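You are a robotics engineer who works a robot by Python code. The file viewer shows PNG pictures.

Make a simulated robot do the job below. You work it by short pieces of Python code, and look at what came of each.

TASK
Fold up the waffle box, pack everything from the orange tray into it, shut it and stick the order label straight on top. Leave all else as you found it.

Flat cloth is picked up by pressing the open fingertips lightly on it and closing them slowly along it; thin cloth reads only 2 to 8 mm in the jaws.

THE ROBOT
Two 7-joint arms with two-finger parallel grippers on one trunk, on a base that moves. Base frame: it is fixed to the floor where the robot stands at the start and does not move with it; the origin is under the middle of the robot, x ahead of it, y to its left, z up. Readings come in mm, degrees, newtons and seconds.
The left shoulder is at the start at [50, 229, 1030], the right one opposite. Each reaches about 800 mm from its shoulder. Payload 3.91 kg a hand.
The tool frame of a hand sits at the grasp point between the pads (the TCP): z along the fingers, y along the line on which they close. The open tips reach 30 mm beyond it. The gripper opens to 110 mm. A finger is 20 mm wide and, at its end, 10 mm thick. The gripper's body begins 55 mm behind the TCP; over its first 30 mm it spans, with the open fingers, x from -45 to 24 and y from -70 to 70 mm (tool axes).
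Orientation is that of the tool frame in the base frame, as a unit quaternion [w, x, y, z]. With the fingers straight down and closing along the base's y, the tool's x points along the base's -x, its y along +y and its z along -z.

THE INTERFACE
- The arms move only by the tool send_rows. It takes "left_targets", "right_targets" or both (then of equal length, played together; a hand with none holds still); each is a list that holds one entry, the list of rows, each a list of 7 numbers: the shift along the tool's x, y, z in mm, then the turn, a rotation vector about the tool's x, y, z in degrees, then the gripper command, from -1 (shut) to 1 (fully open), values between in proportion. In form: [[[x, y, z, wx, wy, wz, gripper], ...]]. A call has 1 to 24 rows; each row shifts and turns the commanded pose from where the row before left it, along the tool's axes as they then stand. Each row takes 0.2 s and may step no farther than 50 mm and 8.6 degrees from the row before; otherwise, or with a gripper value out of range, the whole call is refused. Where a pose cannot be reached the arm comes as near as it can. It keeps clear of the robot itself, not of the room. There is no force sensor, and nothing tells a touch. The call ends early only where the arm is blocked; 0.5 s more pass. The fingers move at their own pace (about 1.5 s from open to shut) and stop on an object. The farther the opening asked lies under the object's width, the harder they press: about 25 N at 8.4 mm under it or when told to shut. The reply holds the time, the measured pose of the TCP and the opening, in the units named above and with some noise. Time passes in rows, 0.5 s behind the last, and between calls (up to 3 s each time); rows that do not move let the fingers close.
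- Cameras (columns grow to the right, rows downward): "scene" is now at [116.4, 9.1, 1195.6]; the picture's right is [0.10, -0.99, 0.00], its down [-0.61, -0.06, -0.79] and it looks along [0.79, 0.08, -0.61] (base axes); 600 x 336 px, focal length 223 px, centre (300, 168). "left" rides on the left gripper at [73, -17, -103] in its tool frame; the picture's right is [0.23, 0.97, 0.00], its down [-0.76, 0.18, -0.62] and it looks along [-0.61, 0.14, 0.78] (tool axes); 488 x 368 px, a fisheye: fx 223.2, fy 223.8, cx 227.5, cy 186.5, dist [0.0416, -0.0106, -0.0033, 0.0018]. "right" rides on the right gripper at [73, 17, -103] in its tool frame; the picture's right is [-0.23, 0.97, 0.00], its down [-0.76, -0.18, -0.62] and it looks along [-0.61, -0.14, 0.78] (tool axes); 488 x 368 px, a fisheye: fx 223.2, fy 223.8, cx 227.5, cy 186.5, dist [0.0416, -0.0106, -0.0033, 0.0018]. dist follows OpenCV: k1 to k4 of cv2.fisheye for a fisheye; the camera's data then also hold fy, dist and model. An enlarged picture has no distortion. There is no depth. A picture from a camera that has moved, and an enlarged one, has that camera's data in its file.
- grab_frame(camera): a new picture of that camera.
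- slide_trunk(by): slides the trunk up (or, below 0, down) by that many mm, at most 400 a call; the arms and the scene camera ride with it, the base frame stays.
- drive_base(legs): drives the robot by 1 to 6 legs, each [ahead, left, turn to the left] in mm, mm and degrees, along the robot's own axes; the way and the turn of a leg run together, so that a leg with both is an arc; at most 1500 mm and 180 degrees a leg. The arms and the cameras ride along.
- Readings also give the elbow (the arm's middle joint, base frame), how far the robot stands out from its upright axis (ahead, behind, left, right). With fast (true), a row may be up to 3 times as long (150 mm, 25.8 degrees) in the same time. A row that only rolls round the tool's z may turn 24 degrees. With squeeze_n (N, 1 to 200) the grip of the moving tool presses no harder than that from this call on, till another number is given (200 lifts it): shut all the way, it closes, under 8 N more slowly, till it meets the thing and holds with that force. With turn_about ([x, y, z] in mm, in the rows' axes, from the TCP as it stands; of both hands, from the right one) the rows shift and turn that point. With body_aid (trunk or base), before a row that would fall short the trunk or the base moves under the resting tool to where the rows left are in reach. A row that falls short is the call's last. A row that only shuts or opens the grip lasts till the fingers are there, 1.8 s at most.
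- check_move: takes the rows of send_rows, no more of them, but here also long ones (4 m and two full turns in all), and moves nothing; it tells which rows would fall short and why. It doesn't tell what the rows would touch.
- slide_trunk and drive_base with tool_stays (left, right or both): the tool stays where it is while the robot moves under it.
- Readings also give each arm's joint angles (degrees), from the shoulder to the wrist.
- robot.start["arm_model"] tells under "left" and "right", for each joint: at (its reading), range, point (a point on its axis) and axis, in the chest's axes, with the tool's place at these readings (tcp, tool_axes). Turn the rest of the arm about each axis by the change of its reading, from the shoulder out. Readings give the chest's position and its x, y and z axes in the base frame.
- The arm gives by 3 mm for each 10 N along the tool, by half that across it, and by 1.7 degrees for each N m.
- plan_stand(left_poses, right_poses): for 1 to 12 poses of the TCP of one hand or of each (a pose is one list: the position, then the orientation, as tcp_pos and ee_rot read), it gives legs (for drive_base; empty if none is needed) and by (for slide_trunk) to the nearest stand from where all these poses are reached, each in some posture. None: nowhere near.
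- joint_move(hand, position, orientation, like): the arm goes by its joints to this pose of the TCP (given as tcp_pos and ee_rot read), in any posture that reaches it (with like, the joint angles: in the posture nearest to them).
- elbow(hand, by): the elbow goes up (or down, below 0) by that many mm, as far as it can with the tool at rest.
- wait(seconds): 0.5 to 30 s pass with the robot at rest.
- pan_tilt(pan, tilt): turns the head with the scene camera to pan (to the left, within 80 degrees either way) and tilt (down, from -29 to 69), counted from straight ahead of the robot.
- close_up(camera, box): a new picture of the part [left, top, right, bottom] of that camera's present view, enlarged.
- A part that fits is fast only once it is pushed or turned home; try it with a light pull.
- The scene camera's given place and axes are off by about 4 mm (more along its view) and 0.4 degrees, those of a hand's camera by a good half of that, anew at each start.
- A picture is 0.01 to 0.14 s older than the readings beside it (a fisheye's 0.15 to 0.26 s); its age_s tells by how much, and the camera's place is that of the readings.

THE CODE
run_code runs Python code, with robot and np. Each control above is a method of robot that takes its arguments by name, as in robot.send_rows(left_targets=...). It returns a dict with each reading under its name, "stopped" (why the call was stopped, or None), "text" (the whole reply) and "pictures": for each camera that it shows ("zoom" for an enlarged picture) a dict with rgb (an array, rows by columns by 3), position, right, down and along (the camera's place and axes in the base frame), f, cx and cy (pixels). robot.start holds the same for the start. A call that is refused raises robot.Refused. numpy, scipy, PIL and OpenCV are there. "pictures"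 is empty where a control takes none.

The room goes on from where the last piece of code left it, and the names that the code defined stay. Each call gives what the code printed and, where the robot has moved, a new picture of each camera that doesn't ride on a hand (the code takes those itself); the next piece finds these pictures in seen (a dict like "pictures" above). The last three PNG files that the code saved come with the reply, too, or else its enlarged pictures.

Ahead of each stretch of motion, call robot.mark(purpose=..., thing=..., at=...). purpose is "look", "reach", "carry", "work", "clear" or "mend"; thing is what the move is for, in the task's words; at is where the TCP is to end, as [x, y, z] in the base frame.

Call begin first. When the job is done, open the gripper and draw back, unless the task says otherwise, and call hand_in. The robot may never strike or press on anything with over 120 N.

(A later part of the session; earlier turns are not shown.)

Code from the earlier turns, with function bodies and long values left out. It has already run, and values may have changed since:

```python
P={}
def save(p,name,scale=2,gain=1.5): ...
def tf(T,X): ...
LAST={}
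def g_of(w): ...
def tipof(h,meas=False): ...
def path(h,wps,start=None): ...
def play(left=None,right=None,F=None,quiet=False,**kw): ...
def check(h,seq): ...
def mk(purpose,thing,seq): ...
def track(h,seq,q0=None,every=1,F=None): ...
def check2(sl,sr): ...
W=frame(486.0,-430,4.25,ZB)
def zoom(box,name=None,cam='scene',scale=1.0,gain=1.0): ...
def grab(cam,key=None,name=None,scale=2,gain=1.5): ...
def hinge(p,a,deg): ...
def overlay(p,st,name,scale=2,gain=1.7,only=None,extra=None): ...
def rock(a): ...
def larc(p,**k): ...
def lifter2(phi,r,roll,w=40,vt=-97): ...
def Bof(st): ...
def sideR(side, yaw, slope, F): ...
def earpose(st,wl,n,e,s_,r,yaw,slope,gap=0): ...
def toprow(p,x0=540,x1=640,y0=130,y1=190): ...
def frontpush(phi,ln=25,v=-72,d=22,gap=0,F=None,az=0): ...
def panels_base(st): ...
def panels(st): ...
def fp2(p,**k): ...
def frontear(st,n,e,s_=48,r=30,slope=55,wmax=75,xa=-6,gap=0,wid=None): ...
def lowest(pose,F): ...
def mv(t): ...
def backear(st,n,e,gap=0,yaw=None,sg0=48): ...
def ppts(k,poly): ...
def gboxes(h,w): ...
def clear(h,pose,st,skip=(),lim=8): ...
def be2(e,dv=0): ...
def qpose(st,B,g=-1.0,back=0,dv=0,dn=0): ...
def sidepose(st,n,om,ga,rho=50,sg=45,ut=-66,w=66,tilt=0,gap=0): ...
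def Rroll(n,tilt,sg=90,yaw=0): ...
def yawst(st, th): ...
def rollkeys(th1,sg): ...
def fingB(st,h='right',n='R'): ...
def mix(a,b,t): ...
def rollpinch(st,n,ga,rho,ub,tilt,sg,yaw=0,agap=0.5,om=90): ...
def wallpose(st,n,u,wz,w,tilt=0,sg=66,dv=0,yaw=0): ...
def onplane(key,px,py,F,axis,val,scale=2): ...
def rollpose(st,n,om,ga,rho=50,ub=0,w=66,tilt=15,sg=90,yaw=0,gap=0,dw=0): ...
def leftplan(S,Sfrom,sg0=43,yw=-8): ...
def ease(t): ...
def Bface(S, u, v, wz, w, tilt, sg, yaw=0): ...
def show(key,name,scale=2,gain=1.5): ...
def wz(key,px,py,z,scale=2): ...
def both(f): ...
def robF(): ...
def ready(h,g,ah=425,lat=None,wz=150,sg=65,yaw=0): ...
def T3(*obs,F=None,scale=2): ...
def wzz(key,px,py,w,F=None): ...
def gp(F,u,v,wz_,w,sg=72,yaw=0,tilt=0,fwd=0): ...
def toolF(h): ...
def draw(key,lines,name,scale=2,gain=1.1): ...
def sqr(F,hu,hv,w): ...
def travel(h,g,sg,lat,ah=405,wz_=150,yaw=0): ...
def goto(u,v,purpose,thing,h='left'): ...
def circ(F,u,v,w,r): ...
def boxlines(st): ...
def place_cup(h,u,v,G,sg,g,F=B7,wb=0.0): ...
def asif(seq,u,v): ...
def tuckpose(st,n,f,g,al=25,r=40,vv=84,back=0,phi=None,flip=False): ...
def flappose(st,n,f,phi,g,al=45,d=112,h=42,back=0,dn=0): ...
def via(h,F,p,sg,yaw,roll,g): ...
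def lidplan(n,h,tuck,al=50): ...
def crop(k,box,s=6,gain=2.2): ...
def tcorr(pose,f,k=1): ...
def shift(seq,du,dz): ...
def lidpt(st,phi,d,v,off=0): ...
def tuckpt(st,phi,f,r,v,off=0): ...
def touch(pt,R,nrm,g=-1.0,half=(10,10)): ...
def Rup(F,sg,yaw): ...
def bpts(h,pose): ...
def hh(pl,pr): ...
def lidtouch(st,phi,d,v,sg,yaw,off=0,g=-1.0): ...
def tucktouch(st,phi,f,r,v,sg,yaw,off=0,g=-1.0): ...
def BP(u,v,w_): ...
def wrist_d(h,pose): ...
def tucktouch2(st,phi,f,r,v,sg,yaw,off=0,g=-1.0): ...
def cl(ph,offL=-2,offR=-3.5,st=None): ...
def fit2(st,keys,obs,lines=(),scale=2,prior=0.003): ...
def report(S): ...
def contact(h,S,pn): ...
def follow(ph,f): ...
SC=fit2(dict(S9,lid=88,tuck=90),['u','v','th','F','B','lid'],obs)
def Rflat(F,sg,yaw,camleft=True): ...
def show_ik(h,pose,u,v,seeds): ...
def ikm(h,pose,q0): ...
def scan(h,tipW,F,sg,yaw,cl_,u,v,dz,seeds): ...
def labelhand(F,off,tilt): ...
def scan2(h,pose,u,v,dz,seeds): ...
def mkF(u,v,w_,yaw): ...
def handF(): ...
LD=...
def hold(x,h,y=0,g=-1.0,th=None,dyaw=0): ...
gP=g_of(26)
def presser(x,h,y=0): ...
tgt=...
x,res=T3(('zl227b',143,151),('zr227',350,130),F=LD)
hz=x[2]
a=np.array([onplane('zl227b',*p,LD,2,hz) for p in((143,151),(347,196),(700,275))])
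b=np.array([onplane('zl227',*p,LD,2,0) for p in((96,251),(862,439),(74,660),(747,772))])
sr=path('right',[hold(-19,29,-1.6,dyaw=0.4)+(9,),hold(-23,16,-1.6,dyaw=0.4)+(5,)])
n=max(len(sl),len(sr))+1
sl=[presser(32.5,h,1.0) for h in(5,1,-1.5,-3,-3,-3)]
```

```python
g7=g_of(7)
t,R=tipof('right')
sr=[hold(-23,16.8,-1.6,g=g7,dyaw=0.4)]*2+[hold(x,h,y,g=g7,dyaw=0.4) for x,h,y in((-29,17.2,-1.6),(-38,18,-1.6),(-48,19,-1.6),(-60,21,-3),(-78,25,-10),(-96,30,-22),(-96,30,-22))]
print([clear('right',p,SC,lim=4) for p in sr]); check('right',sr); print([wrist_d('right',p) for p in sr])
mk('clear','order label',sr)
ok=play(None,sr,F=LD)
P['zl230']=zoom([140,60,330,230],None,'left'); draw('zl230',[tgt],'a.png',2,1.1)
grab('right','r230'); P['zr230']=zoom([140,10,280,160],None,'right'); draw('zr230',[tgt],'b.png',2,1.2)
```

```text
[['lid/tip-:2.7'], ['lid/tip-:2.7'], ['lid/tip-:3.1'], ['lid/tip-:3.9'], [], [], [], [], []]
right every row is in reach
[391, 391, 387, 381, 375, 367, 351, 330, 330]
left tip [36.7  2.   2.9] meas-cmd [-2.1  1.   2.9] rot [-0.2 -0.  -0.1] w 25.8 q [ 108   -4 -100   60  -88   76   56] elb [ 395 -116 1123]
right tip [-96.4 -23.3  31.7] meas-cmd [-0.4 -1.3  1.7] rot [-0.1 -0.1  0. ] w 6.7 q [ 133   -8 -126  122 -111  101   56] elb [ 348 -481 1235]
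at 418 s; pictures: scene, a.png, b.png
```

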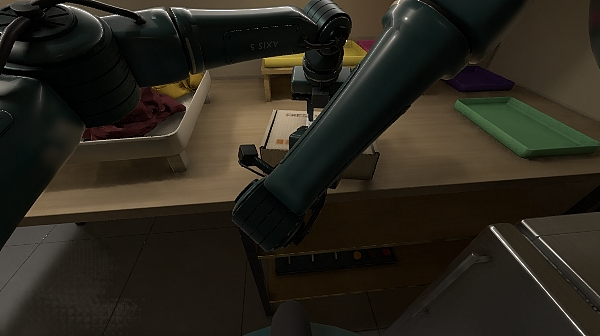

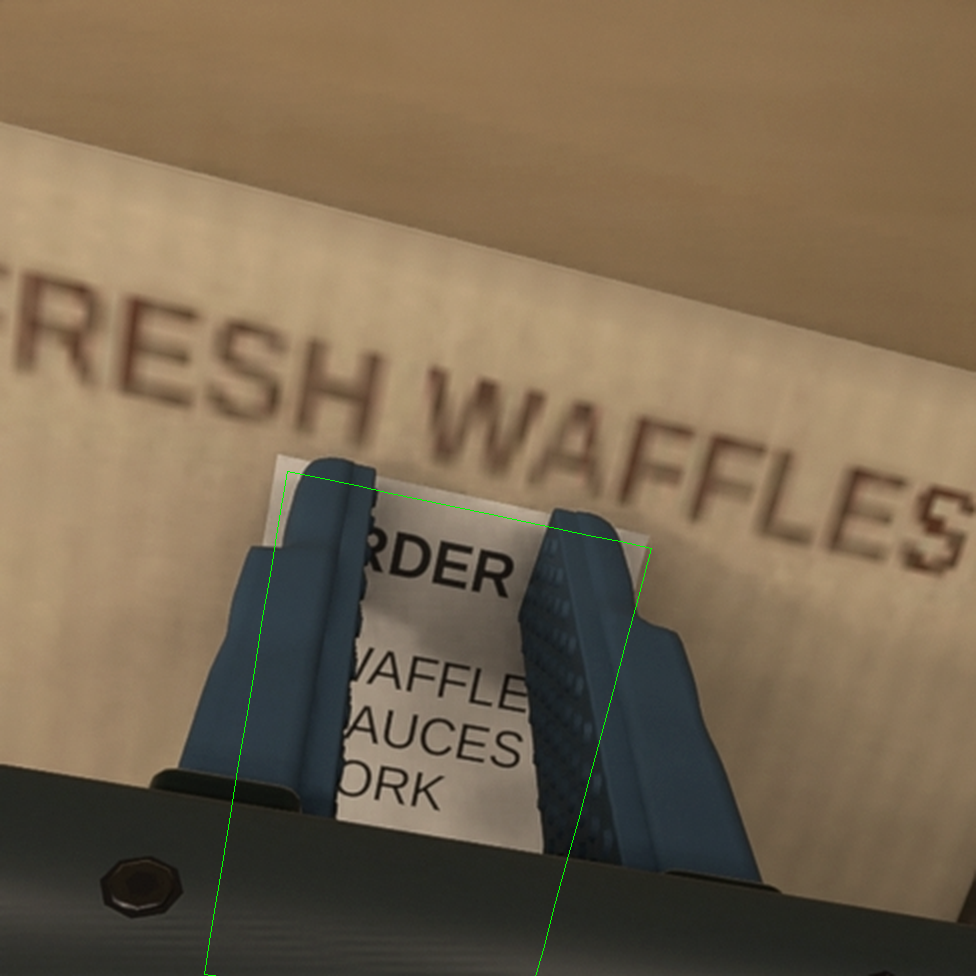

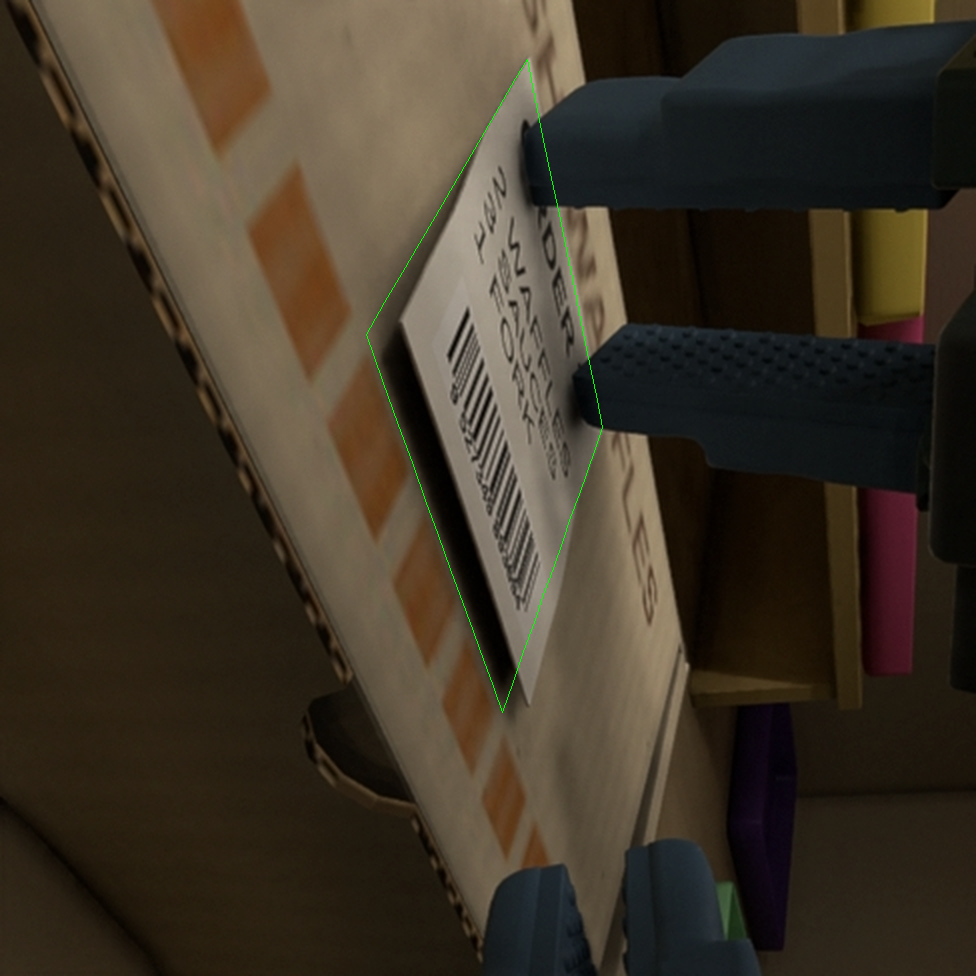

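```python
y=0.5
sl=[presser(x,h,y) for x,h in((32.5,3),(26,8),(12,9),(3,7),(1,2),(1,-1.5),(1,-3),(1,-3),(1,-3))]
sl2=[presser(x,h,y) for x,h in((1,3),(-6,8),(-20,9),(-29,7),(-31,2),(-31,-1.5),(-31,-3.2),(-31,-3.2),(-31,-3.2))]
pr_=(*tipof('right'),g7); print(min(hh(p,pr_) for p in sl+sl2)); check('left',sl+sl2)
mk('work','order label',sl)
ok=play(sl,None,F=LD)
P['zr231']=zoom([140,10,280,160],None,'right'); draw('zr231',[tgt],'a.png',2,1.2)
mk('work','order label',sl2)
ok=play(sl2,None,F=LD)
P['zr232']=zoom([140,10,280,160],None,'right'); draw('zr232',[tgt],'b.png',2,1.2)
grab('left','l232'); overlay('l232',SC,'c.png',gain=1.1,only=['lid'],extra=[tgt])
```

```text
20.9
left every row is in reach
left tip [6.8 2.  4.2] meas-cmd [-0.5  1.5  4.2] rot [-0.2 -0.1 -0.2] w 25.7 q [ 111    0 -102   71  -88   74   63] elb [ 390  -94 1140]
right tip [-96.2 -23.3  31.4] meas-cmd [-0.2 -1.3  1.4] rot [-0.1 -0.1  0. ] w 6.7 q [ 133   -8 -126  122 -111  101   56] elb [ 348 -480 1233]
left tip [-25.6   0.9   4.8] meas-cmd [-0.8  0.4  5. ] rot [-0.2 -0.1 -0.2] w 25.8 q [ 113    3 -102   80  -88   75   69] elb [ 388  -83 1149]
right tip [-96.1 -23.2  31.3] meas-cmd [-0.1 -1.2  1.3] rot [-0.1 -0.1  0. ] w 6.7 q [ 133   -8 -126  122 -111  101   56] elb [ 348 -480 1233]
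at 422 s; pictures: scene, a.png, b.png, c.png
```

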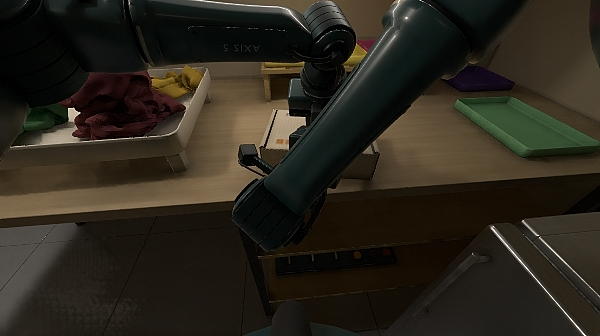

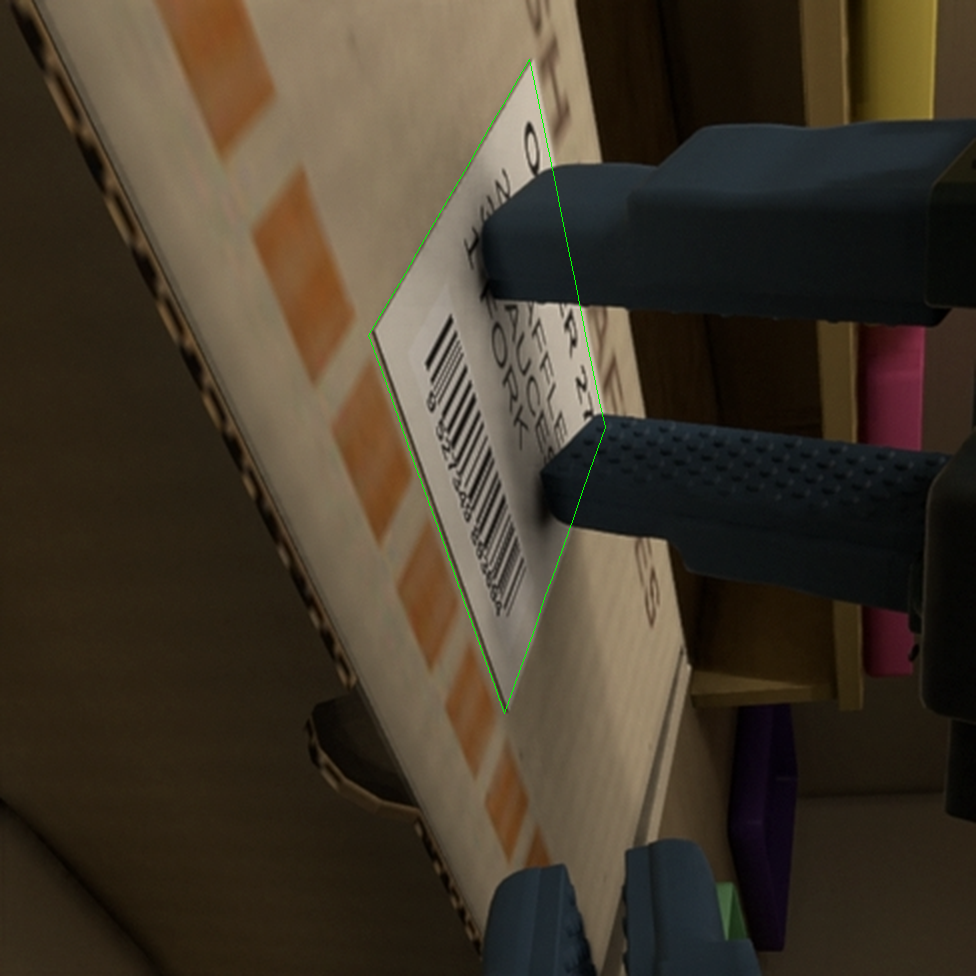

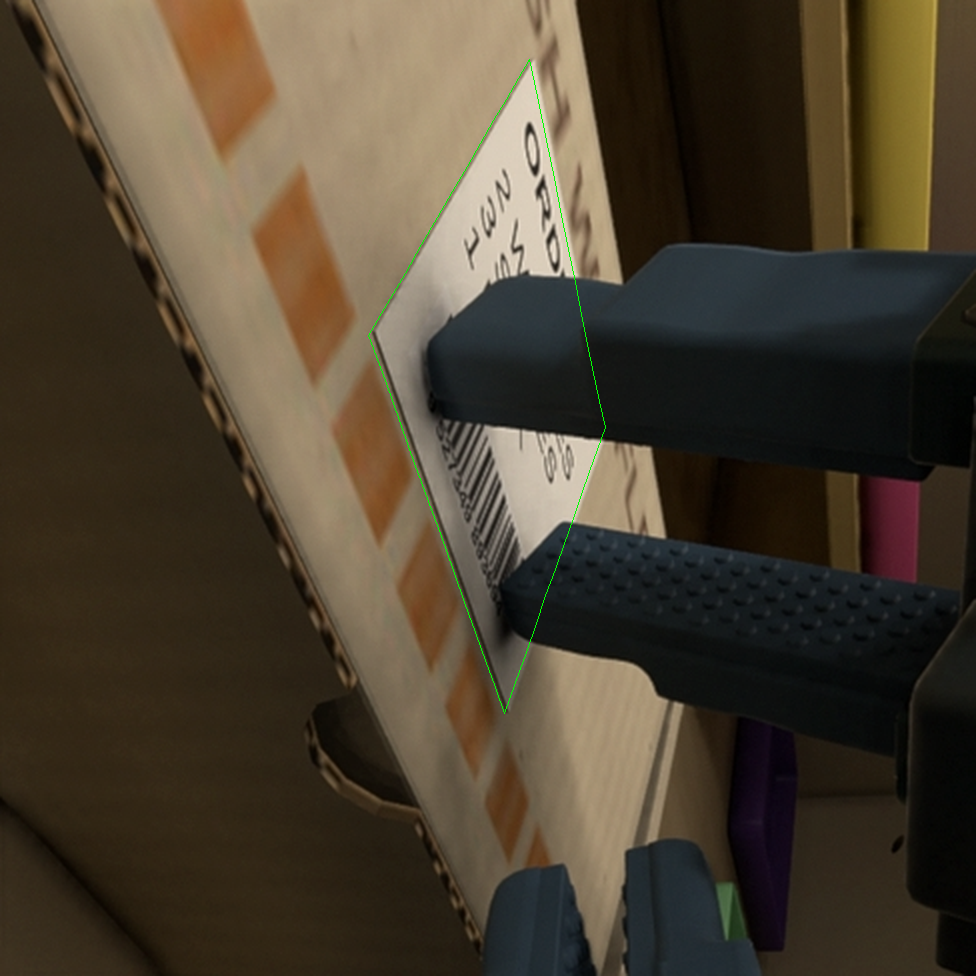

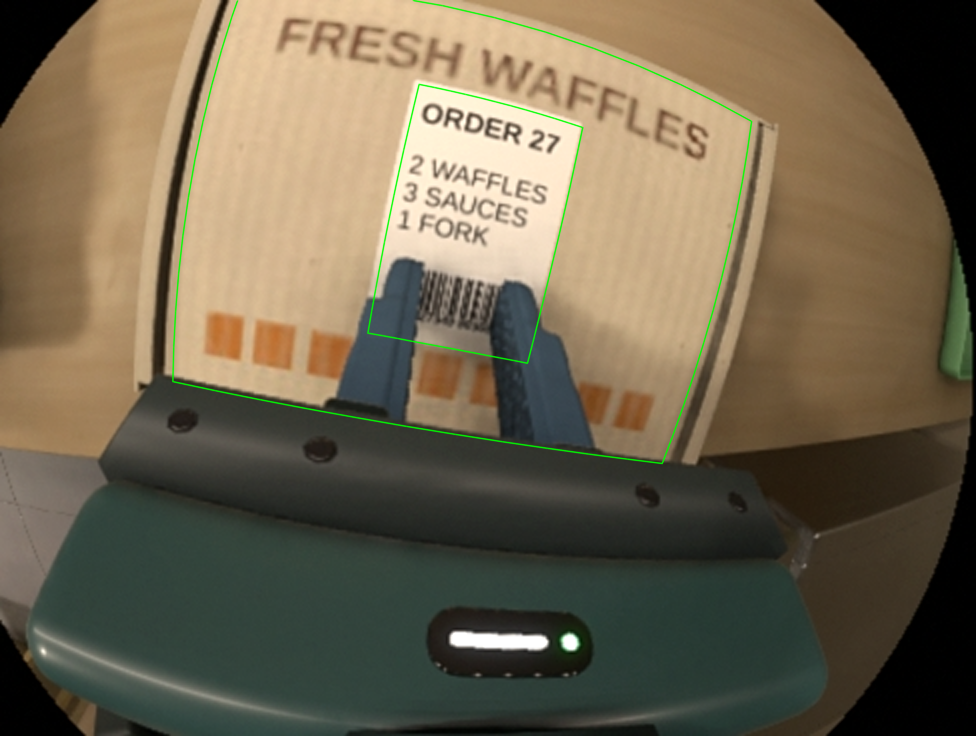

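```python
RF=robF()
tl_,Rl_=tipof('left'); tr_,Rr_=tipof('right')
sl=path('left',[(tl_+LD[:3,2]*14,Rl_,gP,8),(tl_+LD[:3,:3]@np.array([0,25,62.]),Rl_,g_of(50),26),(tf(RF,np.array([440,135,195.])),Rup(RF,60,-15),1.0,32,7)])
sr=path('right',[(tf(LD,np.array([-108,-70,58.])),Rflat(RF,24,-18),g_of(30),22,7),(tf(RF,np.array([425,-225,185.])),Rflat(RF,38,-3),1.0,26,7)])
n=max(len(sl),len(sr)); sl+=[sl[-1]]*(n-len(sl)); sr+=[sr[-1]]*(n-len(sr))
print(n,[hh(a,b) for a,b in zip(sl,sr)],[c for p in sr for c in clear('right',p,SC,lim=10)],[wrist_d('right',p) for p in sr])
check2(sl,sr); track('right',sr,every=3); track('left',sl,every=5);
```

```text
12 [16.6, 22.4, 26.3, 39.1, 58.9, 46.9, 71.4, 109.8, 132.1, 155.7, 176.9, 195.6] [] [302, 276, 254, 240, 233, 232, 238, 250, 250, 250, 250, 250]
every row is in reach
0 0.0 [ 136   -1 -125  128 -113   97   54] elb [-151  -76  394] wr [-161  125  170]
3 0.0 [ 146   24 -125  141 -116   84   40] elb [-207 -204  413] wr [-178   37  236]
6 0.0 [ 158   51 -129  142 -108   71    5] elb [-290 -321  366] wr [-173  -53  300]
9 0.0 [ 161   58 -129  139 -102   70   -8] elb [-312 -346  340] wr [-169  -82  320]
11 0.0 [ 161   58 -129  139 -102   70   -8] elb [-312 -346  340] wr [-169  -82  320]
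0 0.0 [ 113    3 -101   80  -88   75   69] elb [-72 355 296] wr [ 20  69 277]
5 0.0 [119  12 -97  86 -84  80  65] elb [-88 407 325] wr [  9 123 340]
10 0.0 [126  40 -93 112 -81  83  59] elb [-152  547  325] wr [-61 266 378]
11 0.0 [128  46 -92 115 -80  84  56] elb [-171  572  319] wr [-75 294 386]
at 422 s; pictures: scene
```

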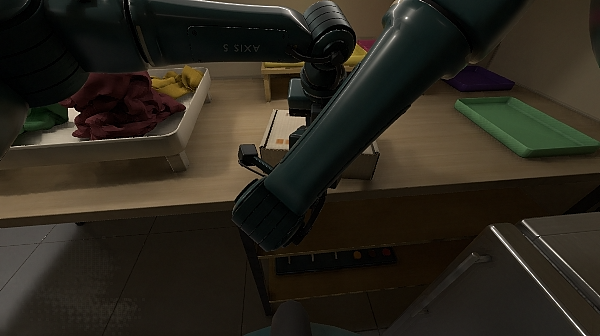

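```python
sl=path('left',[(tl_+LD[:3,2]*14,Rl_,gP,8),(tl_+LD[:3,:3]@np.array([8,28,62.]),Rl_,g_of(50),26),(tf(RF,np.array([440,135,195.])),Rup(RF,60,-15),1.0,32,7)])
sr=[(tr_,Rr_,g7)]*2+path('right',[(tf(LD,np.array([-96,-75,66.])),Rflat(RF,26,-20),g_of(30),22,7),(tf(RF,np.array([455,-235,195.])),Rflat(RF,40,-8),1.0,26,7)])
n=max(len(sl),len(sr)); sl+=[sl[-1]]*(n-len(sl)); sr+=[sr[-1]]*(n-len(sr))
d_=[hh(a,b) for a,b in zip(sl,sr)]; c_=[c for p in sr for c in clear('right',p,SC,lim=10)]; print(d_,c_,min(wrist_d('right',p) for p in sr))
if min(d_)>18 and not c_ and check2(sl,sr):
    mk('clear','waffle box',sl)
    ok=play(sl[:5]+[sl[4]]*0,sr[:5],F=LD,quiet=True)
    grab('left','l233'); grab('right','r233')
    P['zl233']=zoom([150,40,400,240],None,'left'); P['zr233']=zoom([90,0,260,190],None,'right')
    ok=ok and play(sl[5:],sr[5:],F=W)
    grab('scene','s234'); P['z234']=zoom([250,95,395,190],'a.png','scene',2,1.3)
    save(P['zl233'],'b.png',2,1.1); save(P['zr233'],'c.png',2,1.2)
```

```text
[26.7, 33.1, 31.2, 33.6, 47.5, 32.4, 28.7, 61.0, 107.0, 152.7, 174.1, 193.2] [] 260
every row is in reach
left tip [ 29.8 263.7 195.3] meas-cmd [-0.2  1.2  0.3] rot [0.1 0.2 0. ] w 109.9 q [128  46 -92 115 -80  84  56] elb [ 275  128 1171]
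right tip [  31.8 -107.3  194.1] meas-cmd [-1.2  0.5 -0.9] rot [-0.1  0.2 -0.1] w 109.9 q [ 149   57 -119  131 -102   77   -9] elb [ 236 -792 1183]
at 425 s; pictures: scene, a.png, b.png, c.png
```

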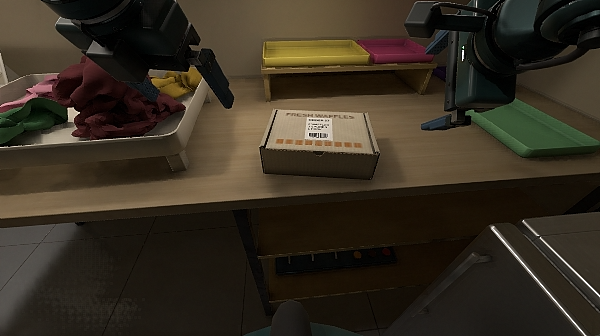

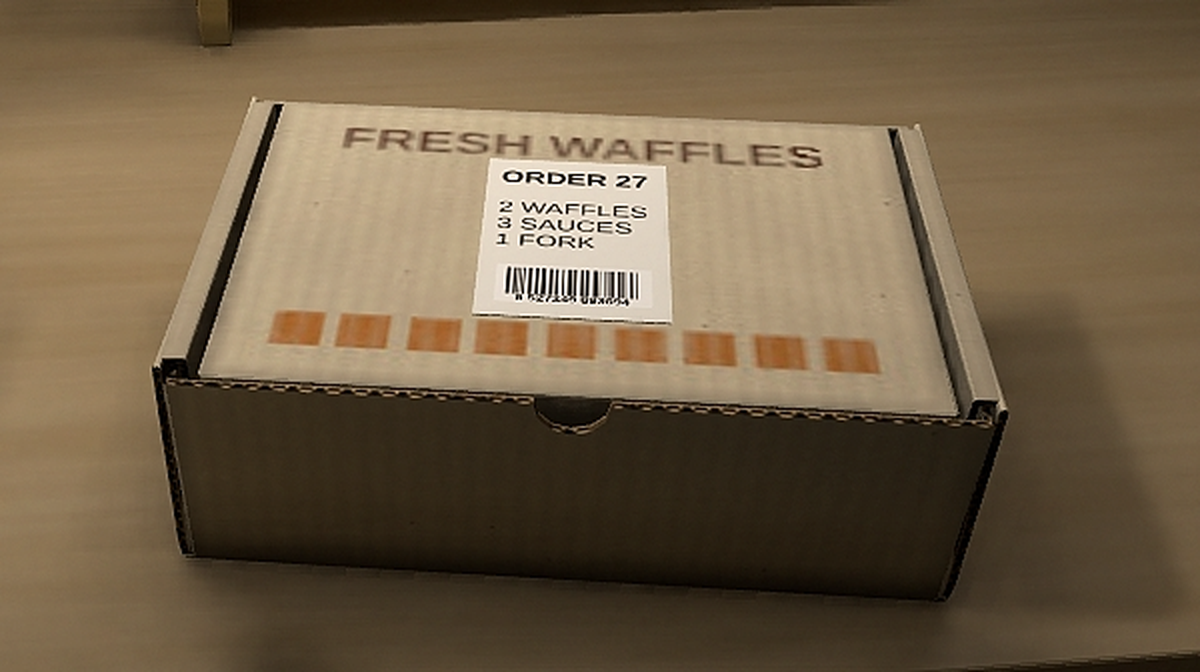

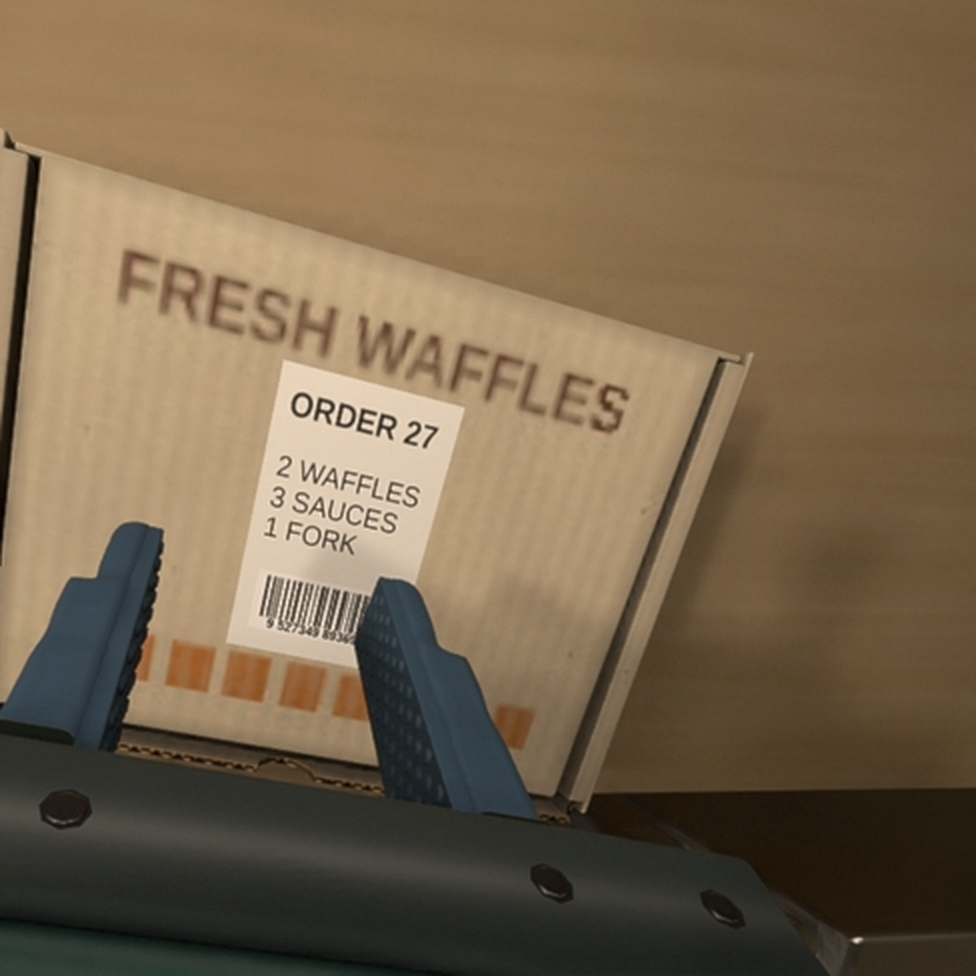

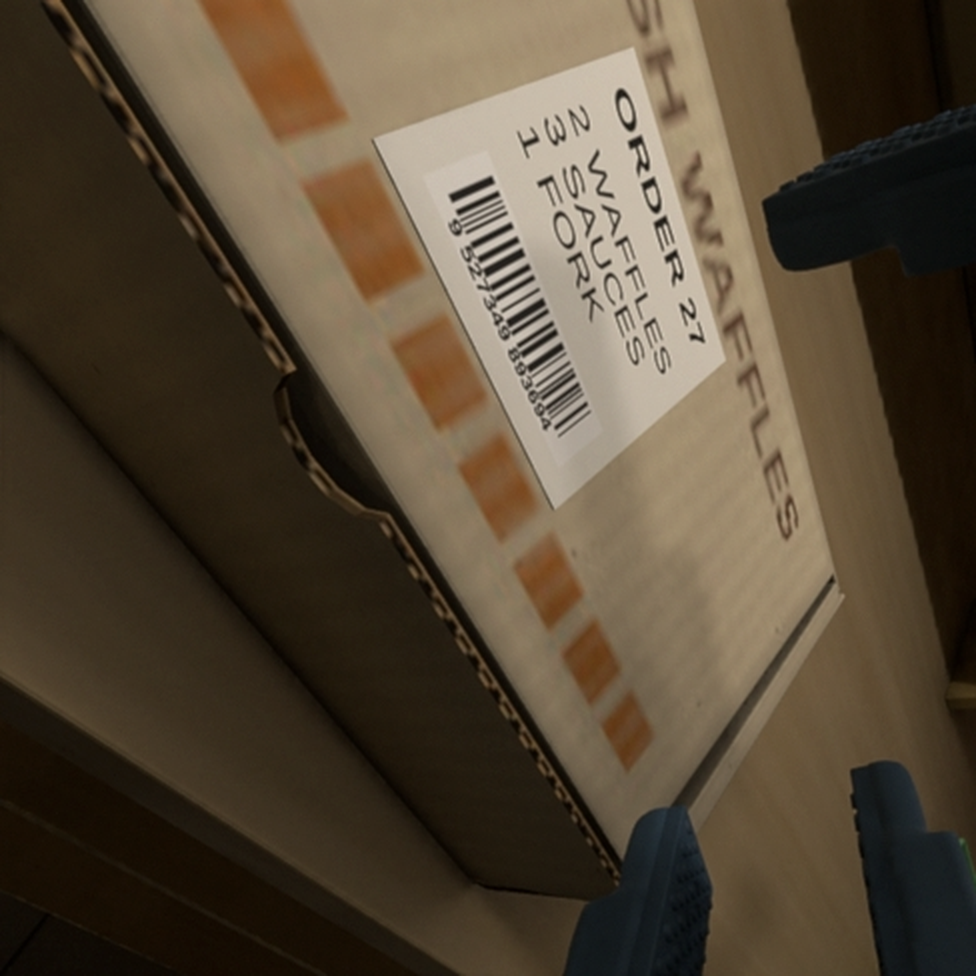

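```python
q=np.array([onplane('z234',*p,LD,2,0) for p in((473,314),(671,322),(666,166),(491,158))]); print(q.round(1))
l=np.array([onplane('z234',*p,LD,2,0) for p in((199,376),(960,416),(888,128),(282,104))]); print(l.round(1))
def yaw(q): a=q[2]+q[3]-q[0]-q[1]; b=q[0]+q[3]-q[1]-q[2]; return np.degrees(np.arctan2(a[1],a[0])),np.degrees(np.arctan2(-b[0],b[1]))
print('label',np.round(yaw(q),2),'lid',np.round(yaw(l),2),'offset',(q.mean(0)-l.mean(0)).round(1))
print(LAST['left_width'],LAST['right_width'])
```

```text
[[-42.7  30.1   0. ]
 [-42.  -29.5   0. ]
 [ 47.4 -30.1   0. ]
 [ 47.9  29.8   0. ]]
[[ -79.   106.9    0. ]
 [ -79.8 -109.     0. ]
 [  79.2 -108.8    0. ]
 [  79.2  107.1    0. ]]
label [-0.29  0.09] lid [ 0.07 -0.11] offset [2.7 1.  0. ]
109.9 109.9
at 425 s; pictures: none, as the robot has not moved
```

Request:
hand_in()

```text
Handed in.
```

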